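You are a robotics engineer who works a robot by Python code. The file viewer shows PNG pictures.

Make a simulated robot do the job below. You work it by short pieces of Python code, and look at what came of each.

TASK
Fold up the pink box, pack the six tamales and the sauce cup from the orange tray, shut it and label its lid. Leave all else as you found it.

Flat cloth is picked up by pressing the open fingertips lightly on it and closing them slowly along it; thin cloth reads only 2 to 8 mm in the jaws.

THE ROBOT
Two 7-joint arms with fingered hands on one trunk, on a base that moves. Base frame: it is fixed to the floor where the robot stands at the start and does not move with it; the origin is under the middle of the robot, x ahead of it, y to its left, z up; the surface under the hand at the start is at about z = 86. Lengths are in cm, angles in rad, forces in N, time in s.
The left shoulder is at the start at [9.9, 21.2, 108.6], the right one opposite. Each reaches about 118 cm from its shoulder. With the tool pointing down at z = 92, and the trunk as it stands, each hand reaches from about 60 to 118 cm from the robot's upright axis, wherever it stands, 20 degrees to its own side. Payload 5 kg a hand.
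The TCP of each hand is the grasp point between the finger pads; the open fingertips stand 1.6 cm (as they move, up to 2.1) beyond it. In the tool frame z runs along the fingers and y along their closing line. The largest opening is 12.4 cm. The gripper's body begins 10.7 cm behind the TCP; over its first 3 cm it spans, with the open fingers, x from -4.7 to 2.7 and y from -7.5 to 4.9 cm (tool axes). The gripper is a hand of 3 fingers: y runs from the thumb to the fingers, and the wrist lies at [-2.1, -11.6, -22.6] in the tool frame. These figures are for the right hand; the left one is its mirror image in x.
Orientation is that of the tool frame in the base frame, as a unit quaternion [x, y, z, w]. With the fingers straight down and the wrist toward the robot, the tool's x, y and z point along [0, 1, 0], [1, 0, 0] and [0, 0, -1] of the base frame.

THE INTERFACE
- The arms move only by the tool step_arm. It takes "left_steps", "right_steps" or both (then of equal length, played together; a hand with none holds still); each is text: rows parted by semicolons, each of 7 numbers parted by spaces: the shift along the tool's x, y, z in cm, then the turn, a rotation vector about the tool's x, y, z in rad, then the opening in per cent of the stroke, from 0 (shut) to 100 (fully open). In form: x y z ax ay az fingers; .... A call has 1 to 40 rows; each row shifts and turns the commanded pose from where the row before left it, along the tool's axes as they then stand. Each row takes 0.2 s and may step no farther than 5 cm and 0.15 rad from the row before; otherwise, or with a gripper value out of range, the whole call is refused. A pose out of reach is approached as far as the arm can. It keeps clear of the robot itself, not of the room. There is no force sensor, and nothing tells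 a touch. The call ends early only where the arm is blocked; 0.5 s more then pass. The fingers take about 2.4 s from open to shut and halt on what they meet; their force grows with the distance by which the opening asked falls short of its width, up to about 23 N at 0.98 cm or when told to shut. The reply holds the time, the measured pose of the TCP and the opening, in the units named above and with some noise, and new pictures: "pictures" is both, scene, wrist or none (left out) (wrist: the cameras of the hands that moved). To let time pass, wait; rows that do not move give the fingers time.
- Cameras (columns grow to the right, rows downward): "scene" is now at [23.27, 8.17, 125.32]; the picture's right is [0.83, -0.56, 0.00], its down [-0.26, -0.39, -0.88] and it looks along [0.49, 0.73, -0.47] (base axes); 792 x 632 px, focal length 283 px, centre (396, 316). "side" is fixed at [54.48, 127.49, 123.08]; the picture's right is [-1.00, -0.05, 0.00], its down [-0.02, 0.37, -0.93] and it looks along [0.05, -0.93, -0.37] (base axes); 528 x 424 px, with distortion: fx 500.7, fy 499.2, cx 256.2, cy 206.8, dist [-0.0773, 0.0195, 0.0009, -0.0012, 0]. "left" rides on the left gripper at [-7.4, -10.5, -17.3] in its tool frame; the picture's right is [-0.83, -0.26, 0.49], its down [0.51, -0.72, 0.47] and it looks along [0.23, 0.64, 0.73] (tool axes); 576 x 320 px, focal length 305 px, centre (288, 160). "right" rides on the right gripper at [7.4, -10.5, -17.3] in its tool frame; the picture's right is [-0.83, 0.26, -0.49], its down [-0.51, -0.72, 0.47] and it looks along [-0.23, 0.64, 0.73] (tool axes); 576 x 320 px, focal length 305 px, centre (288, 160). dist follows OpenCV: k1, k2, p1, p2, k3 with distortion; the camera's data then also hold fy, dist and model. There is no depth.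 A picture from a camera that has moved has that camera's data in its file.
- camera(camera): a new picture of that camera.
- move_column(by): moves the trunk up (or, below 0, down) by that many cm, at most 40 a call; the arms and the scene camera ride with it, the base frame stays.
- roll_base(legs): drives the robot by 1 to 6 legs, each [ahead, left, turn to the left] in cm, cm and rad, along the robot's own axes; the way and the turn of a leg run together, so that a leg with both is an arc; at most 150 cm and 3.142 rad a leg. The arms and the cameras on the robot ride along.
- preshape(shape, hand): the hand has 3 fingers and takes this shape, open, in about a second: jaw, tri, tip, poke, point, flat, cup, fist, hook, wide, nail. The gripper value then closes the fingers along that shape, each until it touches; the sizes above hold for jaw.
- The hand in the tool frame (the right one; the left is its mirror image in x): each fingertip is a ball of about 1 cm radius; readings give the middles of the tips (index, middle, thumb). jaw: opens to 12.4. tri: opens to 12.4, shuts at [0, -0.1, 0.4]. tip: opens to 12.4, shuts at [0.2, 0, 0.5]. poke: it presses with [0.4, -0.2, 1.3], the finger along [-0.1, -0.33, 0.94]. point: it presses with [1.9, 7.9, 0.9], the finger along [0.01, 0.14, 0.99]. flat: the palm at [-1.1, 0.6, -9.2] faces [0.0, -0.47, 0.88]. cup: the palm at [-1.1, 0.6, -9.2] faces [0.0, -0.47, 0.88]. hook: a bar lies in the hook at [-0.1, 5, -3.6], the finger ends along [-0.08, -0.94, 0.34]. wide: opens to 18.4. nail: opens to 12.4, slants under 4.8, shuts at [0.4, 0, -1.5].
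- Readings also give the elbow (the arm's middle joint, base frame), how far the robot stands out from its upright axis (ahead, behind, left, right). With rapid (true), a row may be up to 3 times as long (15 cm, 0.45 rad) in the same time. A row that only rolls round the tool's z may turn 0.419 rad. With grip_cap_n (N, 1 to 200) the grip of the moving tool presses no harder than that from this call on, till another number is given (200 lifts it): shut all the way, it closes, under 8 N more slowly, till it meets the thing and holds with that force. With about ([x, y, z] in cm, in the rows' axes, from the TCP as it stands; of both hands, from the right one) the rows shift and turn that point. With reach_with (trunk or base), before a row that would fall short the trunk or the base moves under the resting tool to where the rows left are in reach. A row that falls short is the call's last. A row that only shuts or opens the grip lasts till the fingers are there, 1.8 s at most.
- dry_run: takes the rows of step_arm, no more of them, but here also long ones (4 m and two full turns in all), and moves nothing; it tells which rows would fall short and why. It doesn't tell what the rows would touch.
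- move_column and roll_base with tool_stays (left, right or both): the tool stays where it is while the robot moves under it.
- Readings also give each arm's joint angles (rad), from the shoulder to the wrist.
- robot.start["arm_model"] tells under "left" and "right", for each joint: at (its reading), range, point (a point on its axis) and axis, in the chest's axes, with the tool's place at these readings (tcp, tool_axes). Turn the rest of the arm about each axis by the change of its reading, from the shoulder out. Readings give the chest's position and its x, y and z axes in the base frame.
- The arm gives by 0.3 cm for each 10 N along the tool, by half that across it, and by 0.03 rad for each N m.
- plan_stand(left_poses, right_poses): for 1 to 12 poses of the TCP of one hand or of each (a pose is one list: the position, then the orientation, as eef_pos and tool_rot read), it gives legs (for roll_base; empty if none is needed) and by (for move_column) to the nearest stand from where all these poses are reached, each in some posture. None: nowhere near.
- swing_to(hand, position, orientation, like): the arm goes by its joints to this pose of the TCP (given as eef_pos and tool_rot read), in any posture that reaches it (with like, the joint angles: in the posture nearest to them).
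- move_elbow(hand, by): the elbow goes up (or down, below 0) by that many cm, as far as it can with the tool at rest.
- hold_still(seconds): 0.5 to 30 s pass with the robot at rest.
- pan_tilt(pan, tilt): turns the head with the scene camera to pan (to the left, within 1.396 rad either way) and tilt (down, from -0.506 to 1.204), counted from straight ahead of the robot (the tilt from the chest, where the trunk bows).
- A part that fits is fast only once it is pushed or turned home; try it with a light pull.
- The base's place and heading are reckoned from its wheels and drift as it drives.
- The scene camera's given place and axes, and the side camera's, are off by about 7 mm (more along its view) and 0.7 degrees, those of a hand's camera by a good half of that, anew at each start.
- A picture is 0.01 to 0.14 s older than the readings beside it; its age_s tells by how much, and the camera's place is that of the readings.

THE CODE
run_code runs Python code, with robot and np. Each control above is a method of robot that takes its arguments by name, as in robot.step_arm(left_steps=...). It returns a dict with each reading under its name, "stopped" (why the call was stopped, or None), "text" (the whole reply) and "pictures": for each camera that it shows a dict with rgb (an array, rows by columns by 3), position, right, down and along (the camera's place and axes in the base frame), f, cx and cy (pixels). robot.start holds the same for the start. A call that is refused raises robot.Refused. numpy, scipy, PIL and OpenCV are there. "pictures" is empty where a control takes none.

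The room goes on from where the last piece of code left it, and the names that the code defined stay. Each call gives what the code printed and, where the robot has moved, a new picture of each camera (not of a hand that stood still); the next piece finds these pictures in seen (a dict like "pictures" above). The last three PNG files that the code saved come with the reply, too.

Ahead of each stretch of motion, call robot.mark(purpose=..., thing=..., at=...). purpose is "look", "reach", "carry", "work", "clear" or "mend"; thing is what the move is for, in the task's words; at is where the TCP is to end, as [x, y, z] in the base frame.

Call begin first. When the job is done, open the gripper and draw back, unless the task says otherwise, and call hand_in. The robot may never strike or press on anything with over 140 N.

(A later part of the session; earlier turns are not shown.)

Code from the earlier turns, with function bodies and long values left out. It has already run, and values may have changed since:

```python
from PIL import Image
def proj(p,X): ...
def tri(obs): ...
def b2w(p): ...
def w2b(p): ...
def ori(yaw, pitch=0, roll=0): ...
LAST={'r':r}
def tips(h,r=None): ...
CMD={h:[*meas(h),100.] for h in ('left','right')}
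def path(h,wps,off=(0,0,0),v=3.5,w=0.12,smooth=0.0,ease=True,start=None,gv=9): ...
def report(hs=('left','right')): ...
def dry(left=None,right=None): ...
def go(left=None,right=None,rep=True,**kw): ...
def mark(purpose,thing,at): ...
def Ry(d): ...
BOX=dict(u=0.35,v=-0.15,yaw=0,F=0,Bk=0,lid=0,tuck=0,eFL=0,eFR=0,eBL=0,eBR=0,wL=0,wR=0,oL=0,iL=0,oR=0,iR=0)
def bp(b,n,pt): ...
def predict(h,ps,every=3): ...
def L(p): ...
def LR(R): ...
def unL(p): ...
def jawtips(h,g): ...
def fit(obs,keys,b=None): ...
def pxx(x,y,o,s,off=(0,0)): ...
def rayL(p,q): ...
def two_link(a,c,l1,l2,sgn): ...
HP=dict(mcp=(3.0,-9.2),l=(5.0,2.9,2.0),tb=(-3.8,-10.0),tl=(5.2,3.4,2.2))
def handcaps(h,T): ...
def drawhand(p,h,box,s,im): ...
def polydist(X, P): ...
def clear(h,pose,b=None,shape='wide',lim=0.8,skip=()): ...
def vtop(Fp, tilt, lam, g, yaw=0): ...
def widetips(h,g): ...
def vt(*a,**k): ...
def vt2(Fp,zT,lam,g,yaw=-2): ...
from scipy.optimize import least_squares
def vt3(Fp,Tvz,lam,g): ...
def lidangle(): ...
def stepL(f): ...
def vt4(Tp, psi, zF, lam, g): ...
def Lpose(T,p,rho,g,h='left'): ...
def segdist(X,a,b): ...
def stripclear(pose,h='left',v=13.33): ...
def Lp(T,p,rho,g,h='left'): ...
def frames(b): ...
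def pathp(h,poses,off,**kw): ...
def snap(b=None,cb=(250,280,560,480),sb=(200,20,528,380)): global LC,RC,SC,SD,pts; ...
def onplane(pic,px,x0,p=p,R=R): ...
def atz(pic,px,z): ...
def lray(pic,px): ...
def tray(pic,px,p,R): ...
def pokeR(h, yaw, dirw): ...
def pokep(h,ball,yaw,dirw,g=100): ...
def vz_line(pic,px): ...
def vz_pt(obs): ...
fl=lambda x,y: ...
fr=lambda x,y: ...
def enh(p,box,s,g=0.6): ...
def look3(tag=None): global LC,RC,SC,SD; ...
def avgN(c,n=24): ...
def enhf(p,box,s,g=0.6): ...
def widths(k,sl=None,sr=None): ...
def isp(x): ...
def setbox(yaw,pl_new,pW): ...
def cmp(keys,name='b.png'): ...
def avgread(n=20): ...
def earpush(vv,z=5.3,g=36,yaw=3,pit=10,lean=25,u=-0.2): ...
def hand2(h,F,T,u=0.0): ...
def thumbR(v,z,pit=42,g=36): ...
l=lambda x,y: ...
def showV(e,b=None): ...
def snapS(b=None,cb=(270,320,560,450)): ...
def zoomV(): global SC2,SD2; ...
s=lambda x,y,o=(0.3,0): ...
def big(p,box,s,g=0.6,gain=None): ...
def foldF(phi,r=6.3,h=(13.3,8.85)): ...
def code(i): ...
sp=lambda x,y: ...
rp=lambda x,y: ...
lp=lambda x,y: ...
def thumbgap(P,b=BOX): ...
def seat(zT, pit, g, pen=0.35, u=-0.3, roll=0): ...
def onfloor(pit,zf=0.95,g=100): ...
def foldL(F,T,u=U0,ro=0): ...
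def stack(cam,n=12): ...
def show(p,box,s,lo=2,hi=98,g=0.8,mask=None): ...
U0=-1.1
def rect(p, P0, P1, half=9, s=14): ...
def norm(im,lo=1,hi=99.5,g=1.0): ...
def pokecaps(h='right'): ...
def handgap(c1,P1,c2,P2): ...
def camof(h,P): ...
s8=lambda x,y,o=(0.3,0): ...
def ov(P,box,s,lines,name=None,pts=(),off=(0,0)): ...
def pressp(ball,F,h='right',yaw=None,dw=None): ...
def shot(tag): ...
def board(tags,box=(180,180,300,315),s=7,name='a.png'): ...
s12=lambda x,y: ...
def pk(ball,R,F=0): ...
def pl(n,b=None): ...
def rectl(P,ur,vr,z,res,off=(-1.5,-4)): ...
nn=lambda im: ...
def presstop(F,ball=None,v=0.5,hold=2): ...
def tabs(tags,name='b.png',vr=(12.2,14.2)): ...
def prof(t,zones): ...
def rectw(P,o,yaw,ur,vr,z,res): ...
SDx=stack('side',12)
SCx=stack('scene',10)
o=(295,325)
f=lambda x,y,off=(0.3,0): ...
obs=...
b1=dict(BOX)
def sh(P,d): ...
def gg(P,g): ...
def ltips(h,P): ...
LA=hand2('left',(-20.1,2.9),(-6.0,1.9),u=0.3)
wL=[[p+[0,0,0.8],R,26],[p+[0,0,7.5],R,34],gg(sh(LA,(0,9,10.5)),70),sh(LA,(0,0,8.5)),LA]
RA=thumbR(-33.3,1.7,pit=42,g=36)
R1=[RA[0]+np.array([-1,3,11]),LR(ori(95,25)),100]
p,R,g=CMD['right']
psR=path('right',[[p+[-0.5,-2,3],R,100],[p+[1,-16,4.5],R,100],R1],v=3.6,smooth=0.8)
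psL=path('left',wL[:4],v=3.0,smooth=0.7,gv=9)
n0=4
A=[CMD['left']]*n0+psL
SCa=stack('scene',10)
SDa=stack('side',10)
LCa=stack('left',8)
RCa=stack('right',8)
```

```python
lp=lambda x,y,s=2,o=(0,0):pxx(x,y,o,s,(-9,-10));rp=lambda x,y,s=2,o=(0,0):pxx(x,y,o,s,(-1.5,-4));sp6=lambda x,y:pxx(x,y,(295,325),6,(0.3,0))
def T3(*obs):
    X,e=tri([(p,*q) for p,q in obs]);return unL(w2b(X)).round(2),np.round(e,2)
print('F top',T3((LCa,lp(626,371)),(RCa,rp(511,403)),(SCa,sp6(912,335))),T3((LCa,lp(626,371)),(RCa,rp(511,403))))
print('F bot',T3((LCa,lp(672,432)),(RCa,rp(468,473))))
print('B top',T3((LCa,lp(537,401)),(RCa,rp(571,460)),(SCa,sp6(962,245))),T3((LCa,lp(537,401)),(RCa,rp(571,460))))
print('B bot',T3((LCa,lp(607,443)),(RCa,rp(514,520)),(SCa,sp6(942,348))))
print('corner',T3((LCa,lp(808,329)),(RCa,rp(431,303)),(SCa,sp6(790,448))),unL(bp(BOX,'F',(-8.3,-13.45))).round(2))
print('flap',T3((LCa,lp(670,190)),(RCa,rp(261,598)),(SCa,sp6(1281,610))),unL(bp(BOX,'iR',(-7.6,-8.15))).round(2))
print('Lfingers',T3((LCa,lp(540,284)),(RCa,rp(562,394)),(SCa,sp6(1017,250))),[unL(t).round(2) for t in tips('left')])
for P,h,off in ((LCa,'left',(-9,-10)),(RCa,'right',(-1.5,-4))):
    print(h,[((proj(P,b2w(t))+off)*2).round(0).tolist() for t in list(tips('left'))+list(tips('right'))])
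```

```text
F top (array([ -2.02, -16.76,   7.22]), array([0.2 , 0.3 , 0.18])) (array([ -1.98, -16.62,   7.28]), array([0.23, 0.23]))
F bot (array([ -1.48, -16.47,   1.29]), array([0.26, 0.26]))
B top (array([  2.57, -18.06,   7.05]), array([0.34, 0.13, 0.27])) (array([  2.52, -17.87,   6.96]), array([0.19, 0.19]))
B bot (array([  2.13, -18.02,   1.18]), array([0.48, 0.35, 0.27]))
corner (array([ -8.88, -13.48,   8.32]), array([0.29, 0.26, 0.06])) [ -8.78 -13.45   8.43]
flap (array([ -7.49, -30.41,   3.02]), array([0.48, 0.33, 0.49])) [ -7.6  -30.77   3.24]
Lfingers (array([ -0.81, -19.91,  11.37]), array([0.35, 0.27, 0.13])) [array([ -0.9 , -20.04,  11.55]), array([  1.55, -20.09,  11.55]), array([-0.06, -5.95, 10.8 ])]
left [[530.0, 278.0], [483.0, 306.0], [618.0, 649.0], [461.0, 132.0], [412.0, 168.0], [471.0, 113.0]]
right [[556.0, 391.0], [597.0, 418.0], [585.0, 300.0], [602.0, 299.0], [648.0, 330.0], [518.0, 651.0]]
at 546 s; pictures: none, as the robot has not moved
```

```python
from scipy.optimize import brentq
def LP(M,T=(-0.36,-6.0,0.6)):
    M=np.array(M,float);T=np.array(T,float);D=np.linalg.norm(M-T)
    f=lambda g:np.linalg.norm(jawtips('left',g)[1]-jawtips('left',g)[2])-D
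    g=100 if f(100)<0 else brentq(f,0,100);J=jawtips('left',g)
    s=least_squares(lambda x:ori(x[0],x[1])@(J[1]-J[2])-(M-T),[-90,5]);R=ori(*s.x)
    return [L(T-R@J[2]),LR(R),g]
TH0=(-0.36,-6.0,0.6)
L0=LP((2.9,-19.8,2.45));L0u=LP((2.9,-19.8,3.2),(-0.36,-6.0,1.7))
print(ltips('left',L0),L0[2],clear('left',L0,BOX,shape='jaw',lim=0.9))
psL=path('left',[sh(L0u,(0,0,4)),L0u],v=2.2,smooth=0.3)+path('left',[L0],v=0.5,start=L0u,ease=False)
p,R,g=CMD['right']
psR=path('right',[gg(sh(RA,(0,-1.5,6)),55),sh(RA,(0,-0.3,0.6)),RA],v=2.4,w=0.08,smooth=0.4,gv=9)
psL=[CMD['left']]*2+psL
print(len(psL),len(psR),[handgap(handcaps('right',jawtips('right',psR[min(i,len(psR)-1)][2])),psR[min(i,len(psR)-1)],handcaps('left',jawtips('left',psL[i][2])),psL[i]) for i in range(len(psL))])
print([clear('right',P,BOX,shape='jaw',lim=0.7) for P in psR])
dry(right=psR)
mark('reach','pink box right ears and flap',L0[0])
go(left=psL,right=psR)
def look3(name='',b=((295,325,525,460),)):
    global SCa,SDa,LCa,RCa
    SCa=stack('scene',8);LCa=stack('left',6);RCa=stack('right',6)
    ov(SCa,(380,320,530,440),8,[pl(n) for n in ('eFR','eBR','F','floor','oR','iR')],name='c.png',off=(0.3,0),pts=[unL(t) for t in list(tips('left'))+list(tips('right'))])
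    Image.fromarray(np.vstack([show(LCa,(150,60,450,320),3,hi=99),show(RCa,(60,30,360,290),3,hi=99)])).save('b.png')
    print('L',[unL(t).round(2).tolist() for t in tips('left')],'R',[unL(t).round(2).tolist() for t in tips('right')])
look3()
```

```text
[[0.5, -20.1, 2.5], [2.9, -19.8, 2.5], [-0.4, -6.0, 0.6]] 98.49918780399739 {'f0-oR': -0.01, 'f1-eBR': 0.48, 'f1-oR': 0.04, 'th2-floor': -0.69, 'th2-table': -0.4}
10 10 [(-0.48, 'f1/f0'), (0.14, 'f1/f0'), (1.49, 'f1/f0'), (2.94, 'f1/f0'), (4.56, 'f1/f0'), (6.12, 'f1/f0'), (6.34, 'f1/f0'), (5.99, 'f1/f0'), (6.0, 'f1/f0'), (5.89, 'f1/f0')]
[{}, {}, {}, {}, {}, {}, {}, {}, {}, {}]
right 10 every row is in reach
right fingertips at the last pose, as now bent (base frame): [[53.0, 34.6, 94.2], [55.2, 35.6, 94.6], [57.1, 24.9, 85.3]]
left tcp [ 0.72 -0.71  2.27] err [-0.08  0.12  0.29] rot err [0.72 0.16 0.16] w 12.19 elbow [-32.  37.   7.] q [ 0.93  0.51 -0.54  1.84  1.28 -1.42 -0.71]
   tips [[0.6, -7.89, 2.81], [3.12, -7.6, 2.64], [-0.07, 6.32, 1.14]]
right tcp [ -0.06 -19.22   4.38] err [-0.11 -0.24  0.13] rot err [ 0.12  0.04 -0.02] w 4.51 elbow [-28. -65.  38.] q [ 1.87  0.97 -2.08  1.65  0.16  0.86  0.96]
   tips [[-0.83, -16.61, 5.95], [1.51, -16.42, 6.3], [-0.03, -21.35, 1.97]]
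L [[0.4, -20.05, 2.81], [2.91, -19.72, 2.64], [-0.45, -5.85, 1.14]] R [[-0.92, -28.78, 5.95], [1.42, -28.56, 6.3], [-0.06, -33.51, 1.97]]
at 548 s; pictures: scene, right, left, side, c.png, b.png
```

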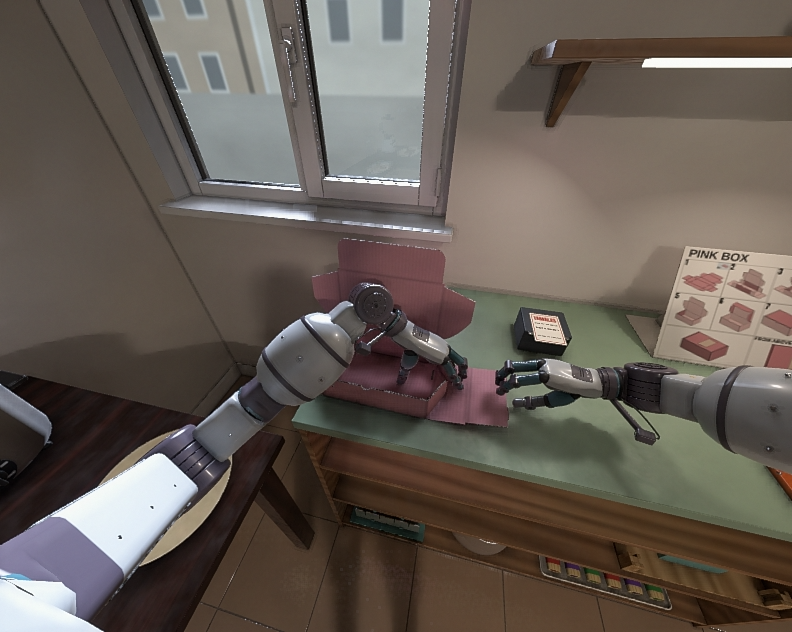

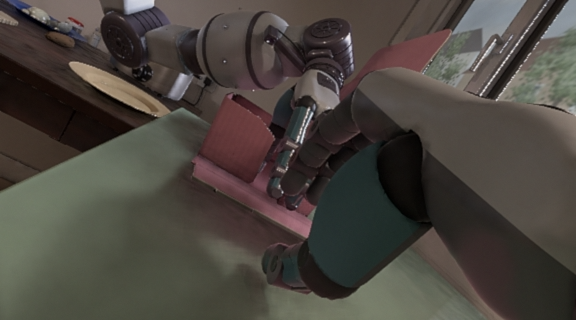

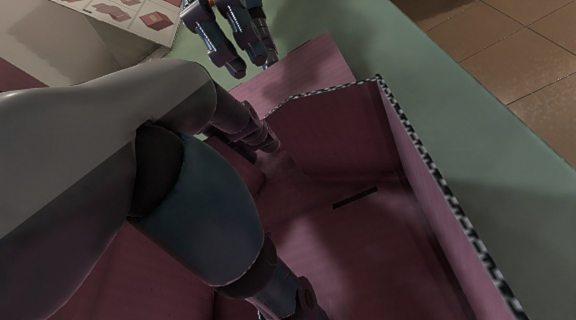

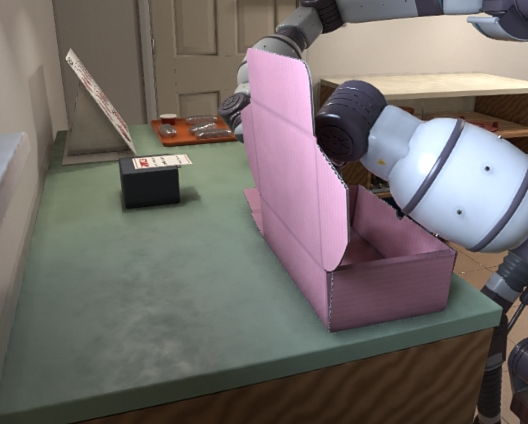

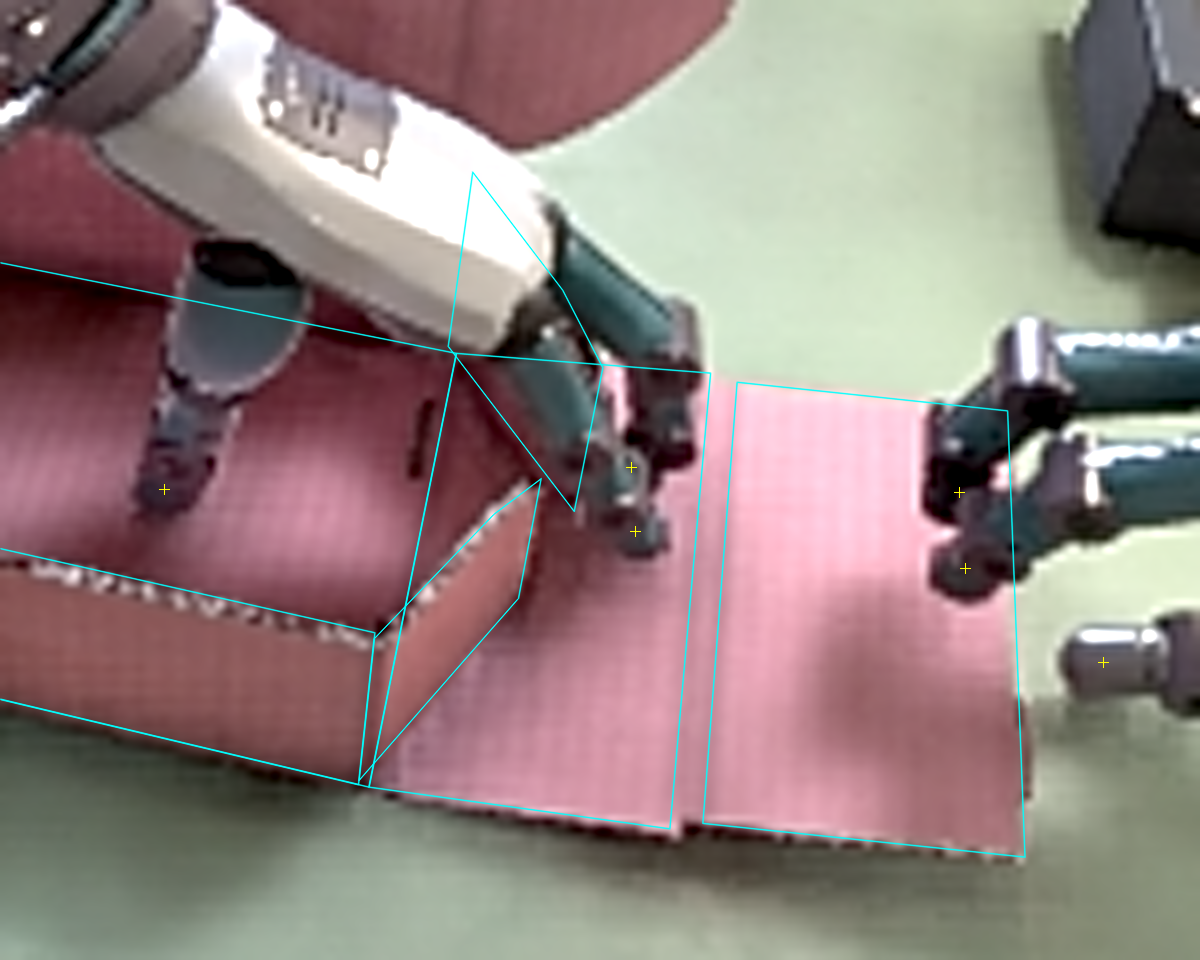

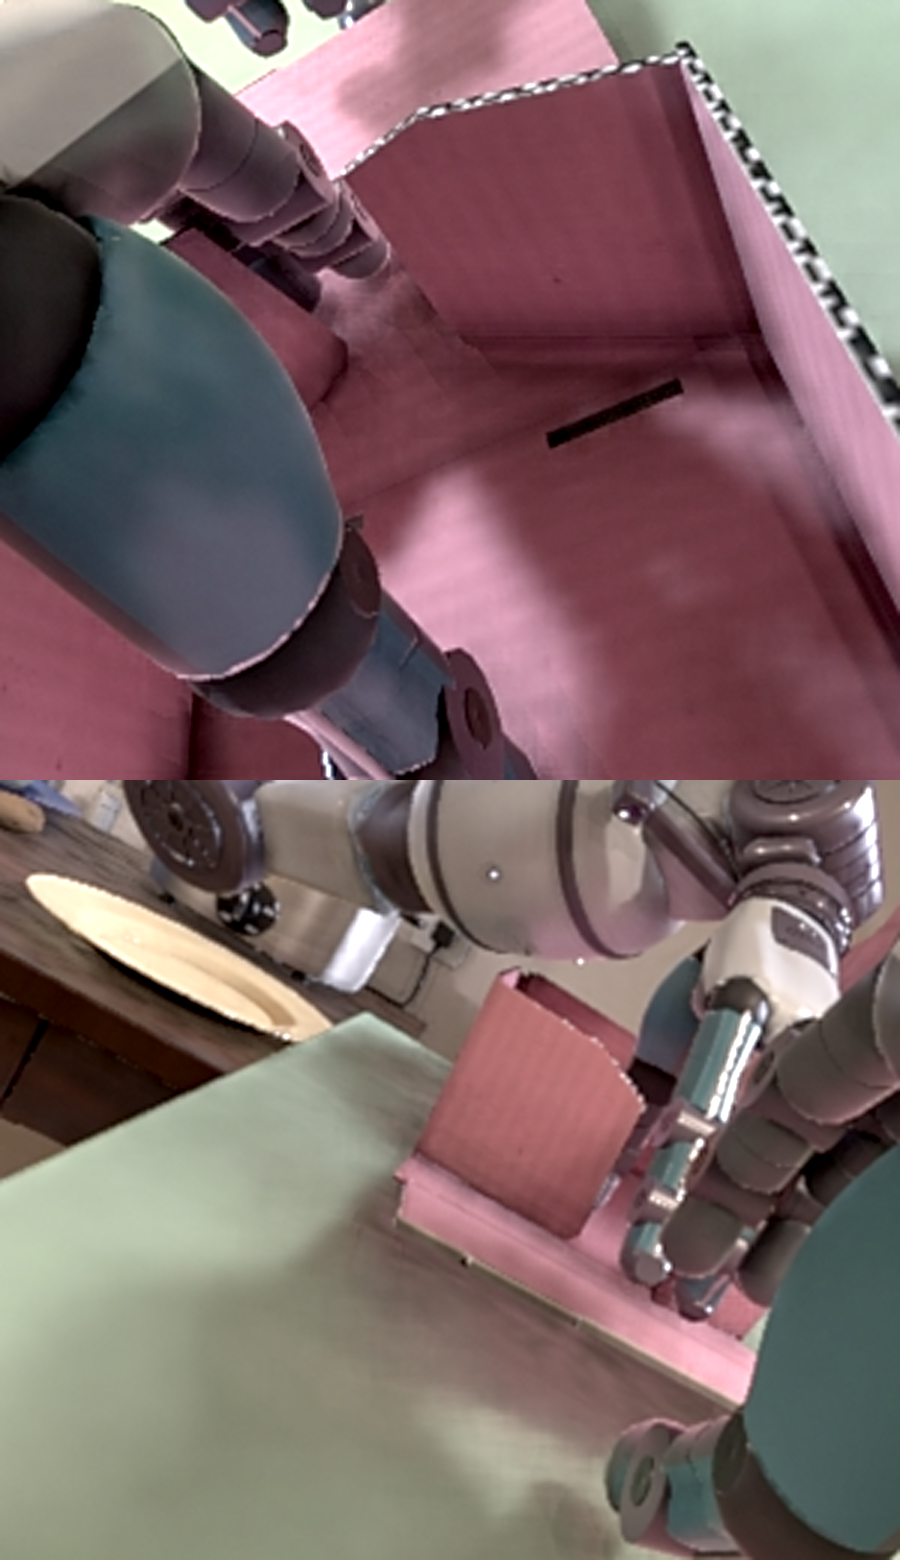

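```python
mark('work','pink box right ears',L((0,-14.4,2)))
LAST['r']=robot.move_elbow(hand='left',by=16);print(LAST['r']['stopped']);report(('left',))
TH0=(-0.36,-6.0,0.5)
way=[LP(M,TH0) for M in ((2.9,-18.7,2.4),(2.2,-17.85,2.3),(1.6,-17.65,2.25),(1.1,-17.6,2.25),(1.15,-16.2,2.2),(1.2,-14.6,2.2))]
print([ltips('left',w_) for w_ in way[3:]],[round(w_[2]) for w_ in way])
psL=path('left',way,off=(0,0,0),v=0.55,w=0.04,gv=4.5)
psR=path('right',[thumbR(-29.4,1.45,pit=42,g=36)],v=0.6)
print(len(psL),len(psR))
go(left=psL,right=psR);look3()
```

```text
None
left tcp [ 0.93 -0.7   2.27] err [0.14 0.13 0.29] rot err [0.94 0.13 0.06] w 11.42 elbow [-27.  47.  22.] q [ 1.33  0.79 -1.15  1.84  1.57 -0.98 -0.64]
   tips [[0.8, -7.88, 2.78], [3.2, -7.53, 2.57], [0.14, 6.37, 1.19]]
[[[-1.3, -17.6, 2.3], [1.1, -17.6, 2.3], [-0.4, -6.0, 0.5]], [[-1.2, -16.2, 2.2], [1.1, -16.2, 2.2], [-0.4, -6.0, 0.5]], [[-1.2, -14.6, 2.2], [1.2, -14.6, 2.2], [-0.4, -6.0, 0.5]]] [90, 82, 79, 78, 67, 54]
14 9
left tcp [-0.03  1.86  2.64] err [-0.   -0.05  0.84] rot err [ 0.62 -0.32 -0.16] w 6.11 elbow [-29.  49.  22.] q [ 1.29  0.83 -1.1   1.81  1.75 -1.01 -0.9 ]
   tips [[-0.89, -2.35, 2.98], [1.43, -2.56, 3.06], [0.07, 5.07, 1.7]]
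right tcp [ -0.14 -15.19   4.03] err [-0.24 -0.12  0.03] rot err [ 0.   -0.05 -0.06] w 4.38 elbow [-26. -63.  38.] q [ 1.86  0.93 -2.07  1.67  0.19  0.79  0.94]
   tips [[-0.93, -12.45, 5.79], [1.31, -12.48, 5.69], [-0.19, -17.38, 1.56]]
L [[-1.17, -14.53, 2.98], [1.16, -14.7, 3.06], [-0.3, -7.1, 1.7]] R [[-1.08, -24.63, 5.79], [1.16, -24.63, 5.69], [-0.27, -29.55, 1.56]]
at 553 s; pictures: scene, right, left, side, c.png, b.png
```

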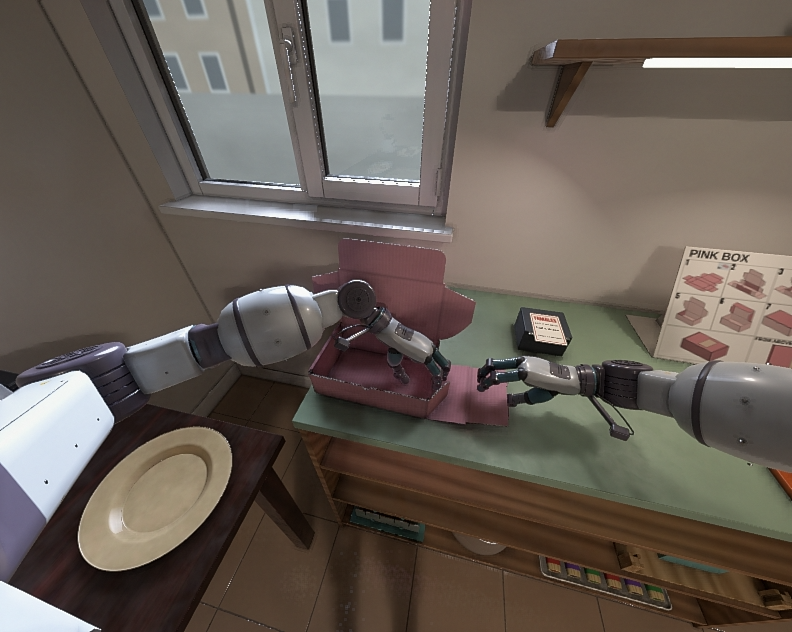

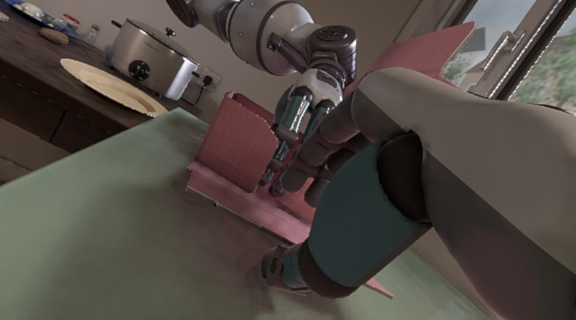

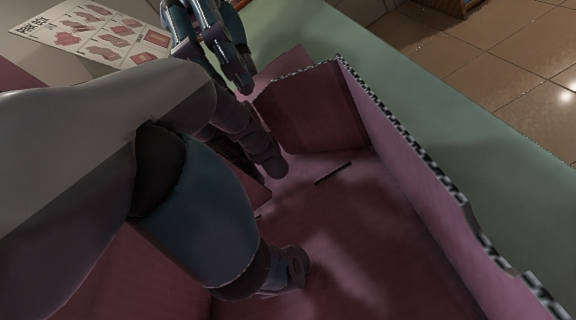

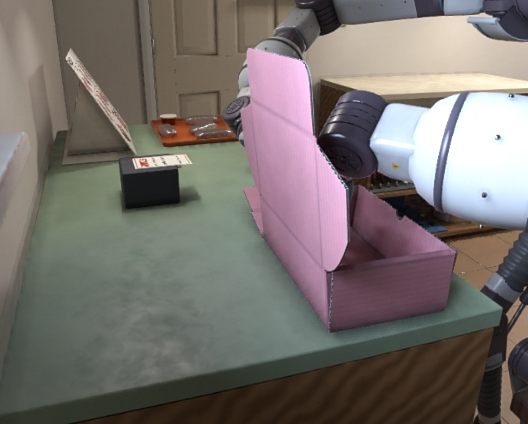

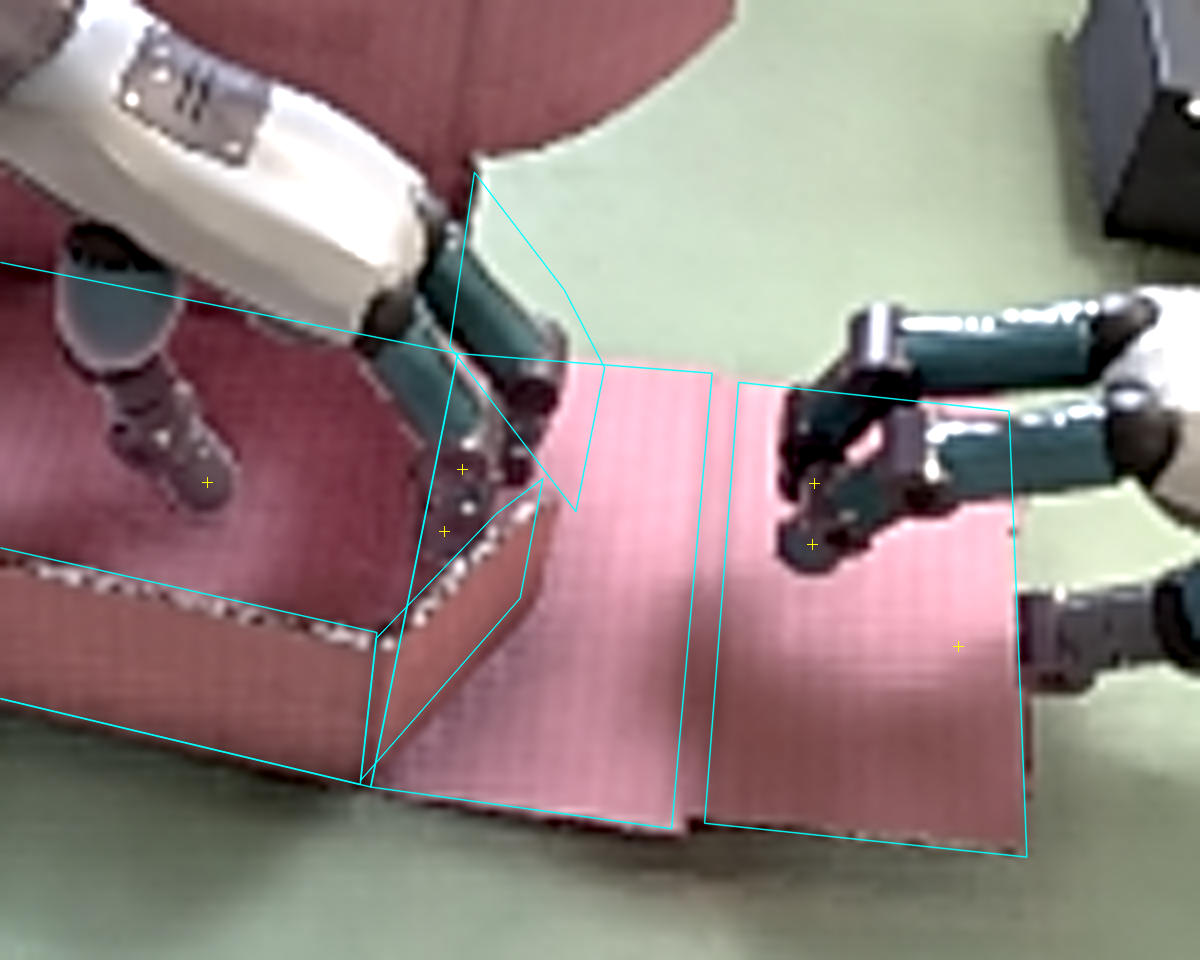

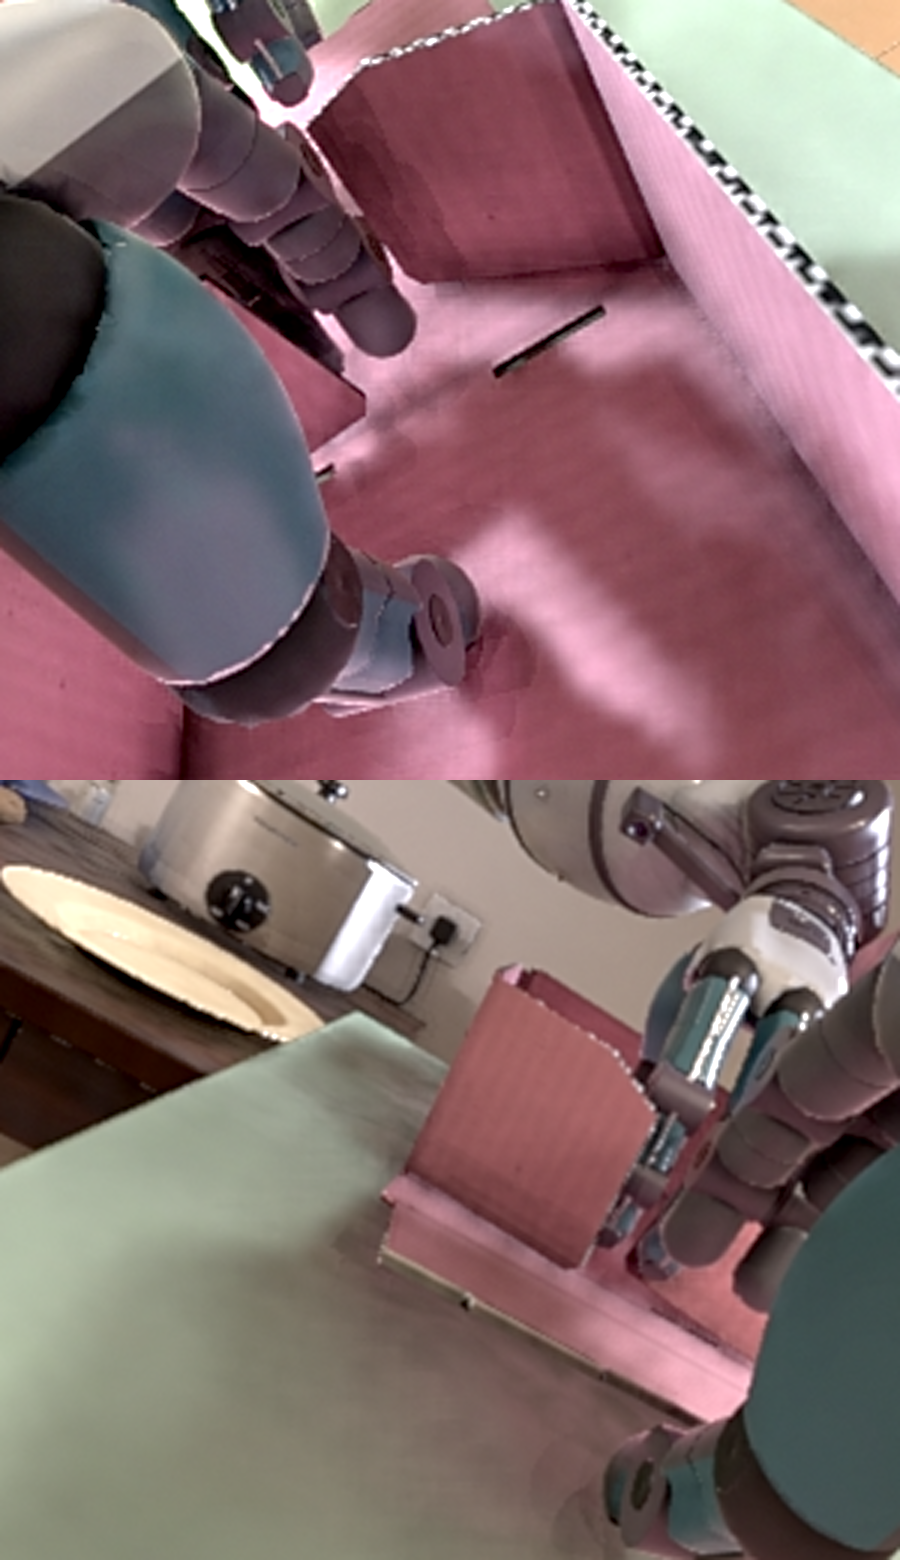

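```python
print(LAST['r']['left_fingertips'],jawtips('left',CMD['left'][2]),CMD['left'][2])
SDa=stack('side',8);Image.fromarray(show(SDa,(300,80,480,300),5,hi=99)).save('a.png')
Image.fromarray(show(SCa,(370,335,470,425),12,hi=95,g=0.6)).save('b.png')
print('F top',T3((LCa,lp(308,128,3,(150,60))),(RCa,rp(653,1102-780,3,(60,30))),(SCa,pxx(545,505,(380,320),8,(0.3,0)))))
print('F bot',T3((LCa,lp(412,281,3,(150,60))),(RCa,rp(582,1267-780,3,(60,30)))))
print('corner',T3((RCa,rp(500,965-780,3,(60,30))),(SCa,pxx(375,645,(380,320),8,(0.3,0)))))
```

```text
[[-0.8, 4.21, 0.48], [1.53, 4.39, 0.45], [0.05, -3.33, 0.3]] [[-0.82  4.33  0.5 ]
 [ 1.55  4.33  0.5 ]
 [ 0.   -4.43  0.4 ]] 54.208264649059906
F top (array([ -2.48, -17.15,   7.18]), array([0.19, 0.36, 0.2 ]))
F bot (array([ -1.62, -17.06,   1.23]), array([0.41, 0.41]))
corner (array([ -8.92, -13.47,   8.33]), array([0.15, 0.15]))
at 553 s; pictures: a.png, b.png
```

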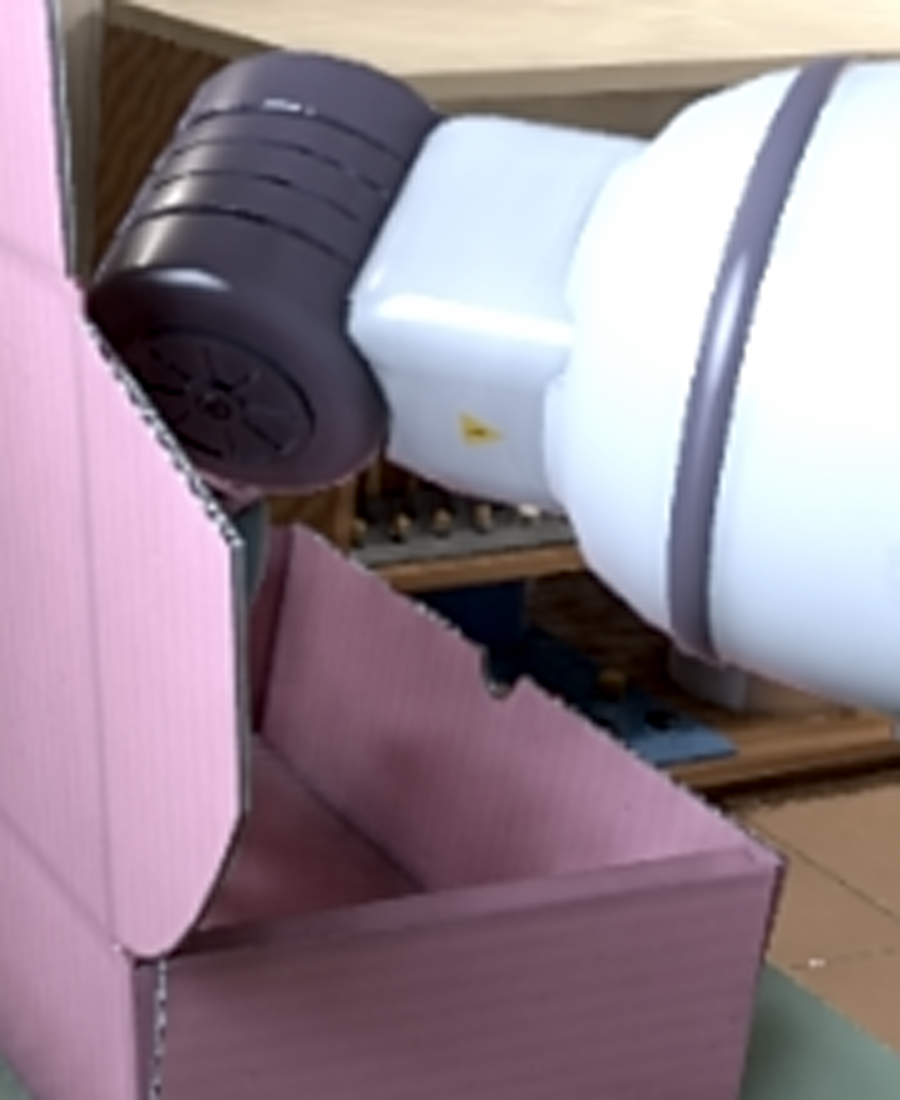

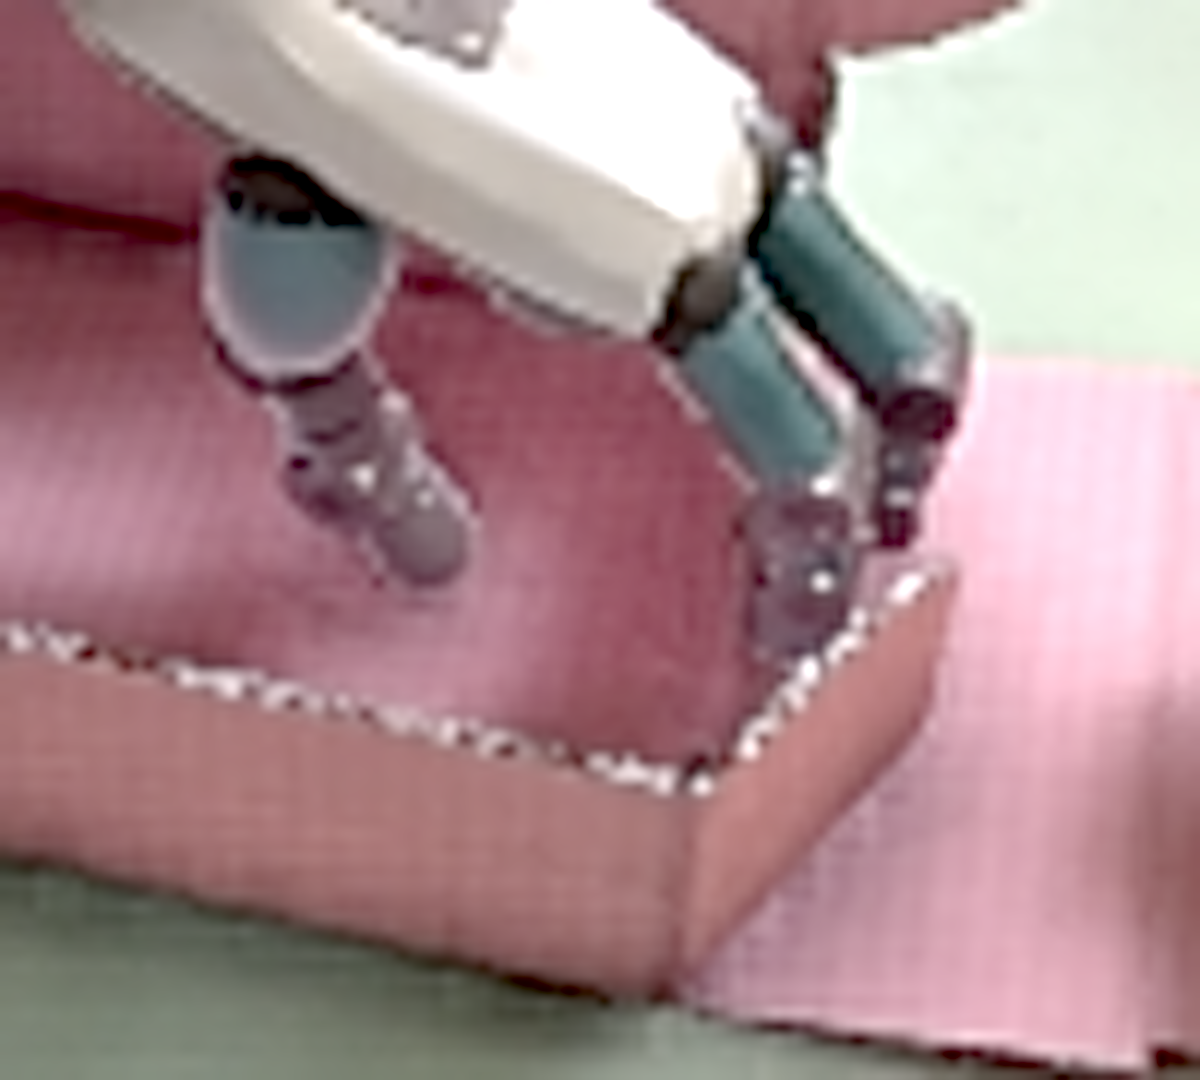

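```python
def LP(M,T=(-0.36,-6.0,0.6),ro=0):
    M=np.array(M,float);T=np.array(T,float);D=np.linalg.norm(M-T)
    f=lambda g:np.linalg.norm(jawtips('left',g)[1]-jawtips('left',g)[2])-D
    g=100 if f(100)<0 else brentq(f,0,100);J=jawtips('left',g)
    s=least_squares(lambda x:Ry(-ro)@ori(x[0],x[1])@(J[1]-J[2])-(M-T),[-90,5]);R=Ry(-ro)@ori(*s.x)
    return [L(T-R@J[2]),LR(R),g]
Tt=lambda z:(-0.36,-6.2,z)
w1=[LP((1.7,-16.5,2.4),Tt(0.85)),LP((2.0,-19.2,2.5),Tt(0.7),4),LP((1.55,-19.2,3.2),Tt(0.65),26)]
w2=[LP((1.5,-16.6,3.2),Tt(0.75),26),LP((1.3,-14.4,3.2),Tt(0.9),24)]
bb=dict(BOX,eFR=58,eBR=66)
for w_ in w1+w2: print(round(w_[2]),ltips('left',w_),{k:v for k,v in clear('left',w_,bb,shape='jaw',lim=0.7).items() if 'th2' not in k})
P1=path('left',w1,v=0.8,w=0.08,gv=6);P2=path('left',w2,v=0.6,w=0.05,gv=4.5,start=P1[-1])
print(len(P1),len(P2));dry(left=P1+P2);predict('left',P1+P2,5)
mark('mend','pink box right ears',w2[-1][0])
go(left=P1);look3()
```

```text
68 [[-0.7, -16.6, 2.4], [1.7, -16.5, 2.4], [-0.4, -6.2, 0.9]] {'f0-eFR': 0.16, 'f0-oR': 0.56, 'f1-eBR': -1.0, 'f1-oR': 0.58}
91 [[-0.4, -19.4, 2.3], [2.0, -19.2, 2.5], [-0.4, -6.2, 0.7]] {'f0-oR': 0.01, 'f1-oR': 0.2}
91 [[-0.6, -19.4, 2.2], [1.6, -19.2, 3.2], [-0.4, -6.2, 0.7]] {'f0-eFR': 0.44, 'f0-oR': -0.17}
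70 [[-0.6, -16.9, 2.2], [1.5, -16.6, 3.2], [-0.4, -6.2, 0.8]] {'f0-eFR': -0.83, 'f0-oR': 0.29, 'f1-eFR': 0.52, 'f1-eBR': -1.0}
52 [[-0.9, -14.7, 2.2], [1.3, -14.4, 3.2], [-0.4, -6.2, 0.9]] {'f0-eFR': -0.86, 'f1-eBR': 0.47}
13 11
left 24 every row is in reach
left fingertips at the last pose, as now bent (base frame): [[49.7, 45.4, 88.3], [51.7, 46.1, 89.3], [47.8, 52.8, 87.3]]
0 [0.  1.7 1.8] [ 1.28  0.83 -1.1   1.8   1.75 -1.   -0.9 ] e 0.00 m 0.71 bulb,elb,wr [-7. 28. 21.] [-29.  49.  22.] [ 2. 18. 22.]
5 [ 0.3 -0.2  2. ] [ 1.31  0.82 -1.14  1.86  1.59 -0.96 -0.74] e 0.00 m 0.65 bulb,elb,wr [-8. 26. 22.] [-28.  48.  22.] [ 1. 15. 23.]
10 [ 0.1 -0.6  2. ] [ 1.23  0.88 -1.14  2.04  1.21 -0.76 -0.64] e 0.00 m 0.47 bulb,elb,wr [-14.  26.  21.] [-32.  50.  21.] [-7. 14. 22.]
15 [-0.  -0.1  2. ] [ 1.19  0.91 -1.13  2.08  1.12 -0.7  -0.63] e 0.00 m 0.44 bulb,elb,wr [-15.  27.  21.] [-33.  51.  21.] [-8. 15. 21.]
20 [-0.1  1.3  2.1] [ 1.19  0.95 -1.13  2.06  1.22 -0.65 -0.71] e 0.00 m 0.45 bulb,elb,wr [-15.  28.  21.] [-34.  52.  22.] [-8. 17. 21.]
23 [-0.1  1.8  2.1] [ 1.19  0.96 -1.12  2.05  1.29 -0.64 -0.76] e 0.00 m 0.46 bulb,elb,wr [-15.  29.  21.] [-34.  53.  22.] [-8. 17. 21.]
left tcp [ 0.05 -0.49  2.32] err [0.05 0.11 0.33] rot err [ 0.75 -0.11 -0.09] w 11.11 elbow [-32.  51.  22.] q [ 1.22  0.9  -1.15  2.08  1.09 -0.72 -0.6 ]
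   tips [[-0.42, -6.68, 2.24], [1.71, -6.81, 3.39], [0.35, 6.26, 1.31]]
L [[-0.64, -18.85, 2.24], [1.49, -18.96, 3.39], [-0.03, -5.9, 1.31]] R [[-1.07, -24.64, 5.77], [1.17, -24.64, 5.67], [-0.26, -29.56, 1.54]]
at 557 s; pictures: scene, left, side, c.png, b.png
```

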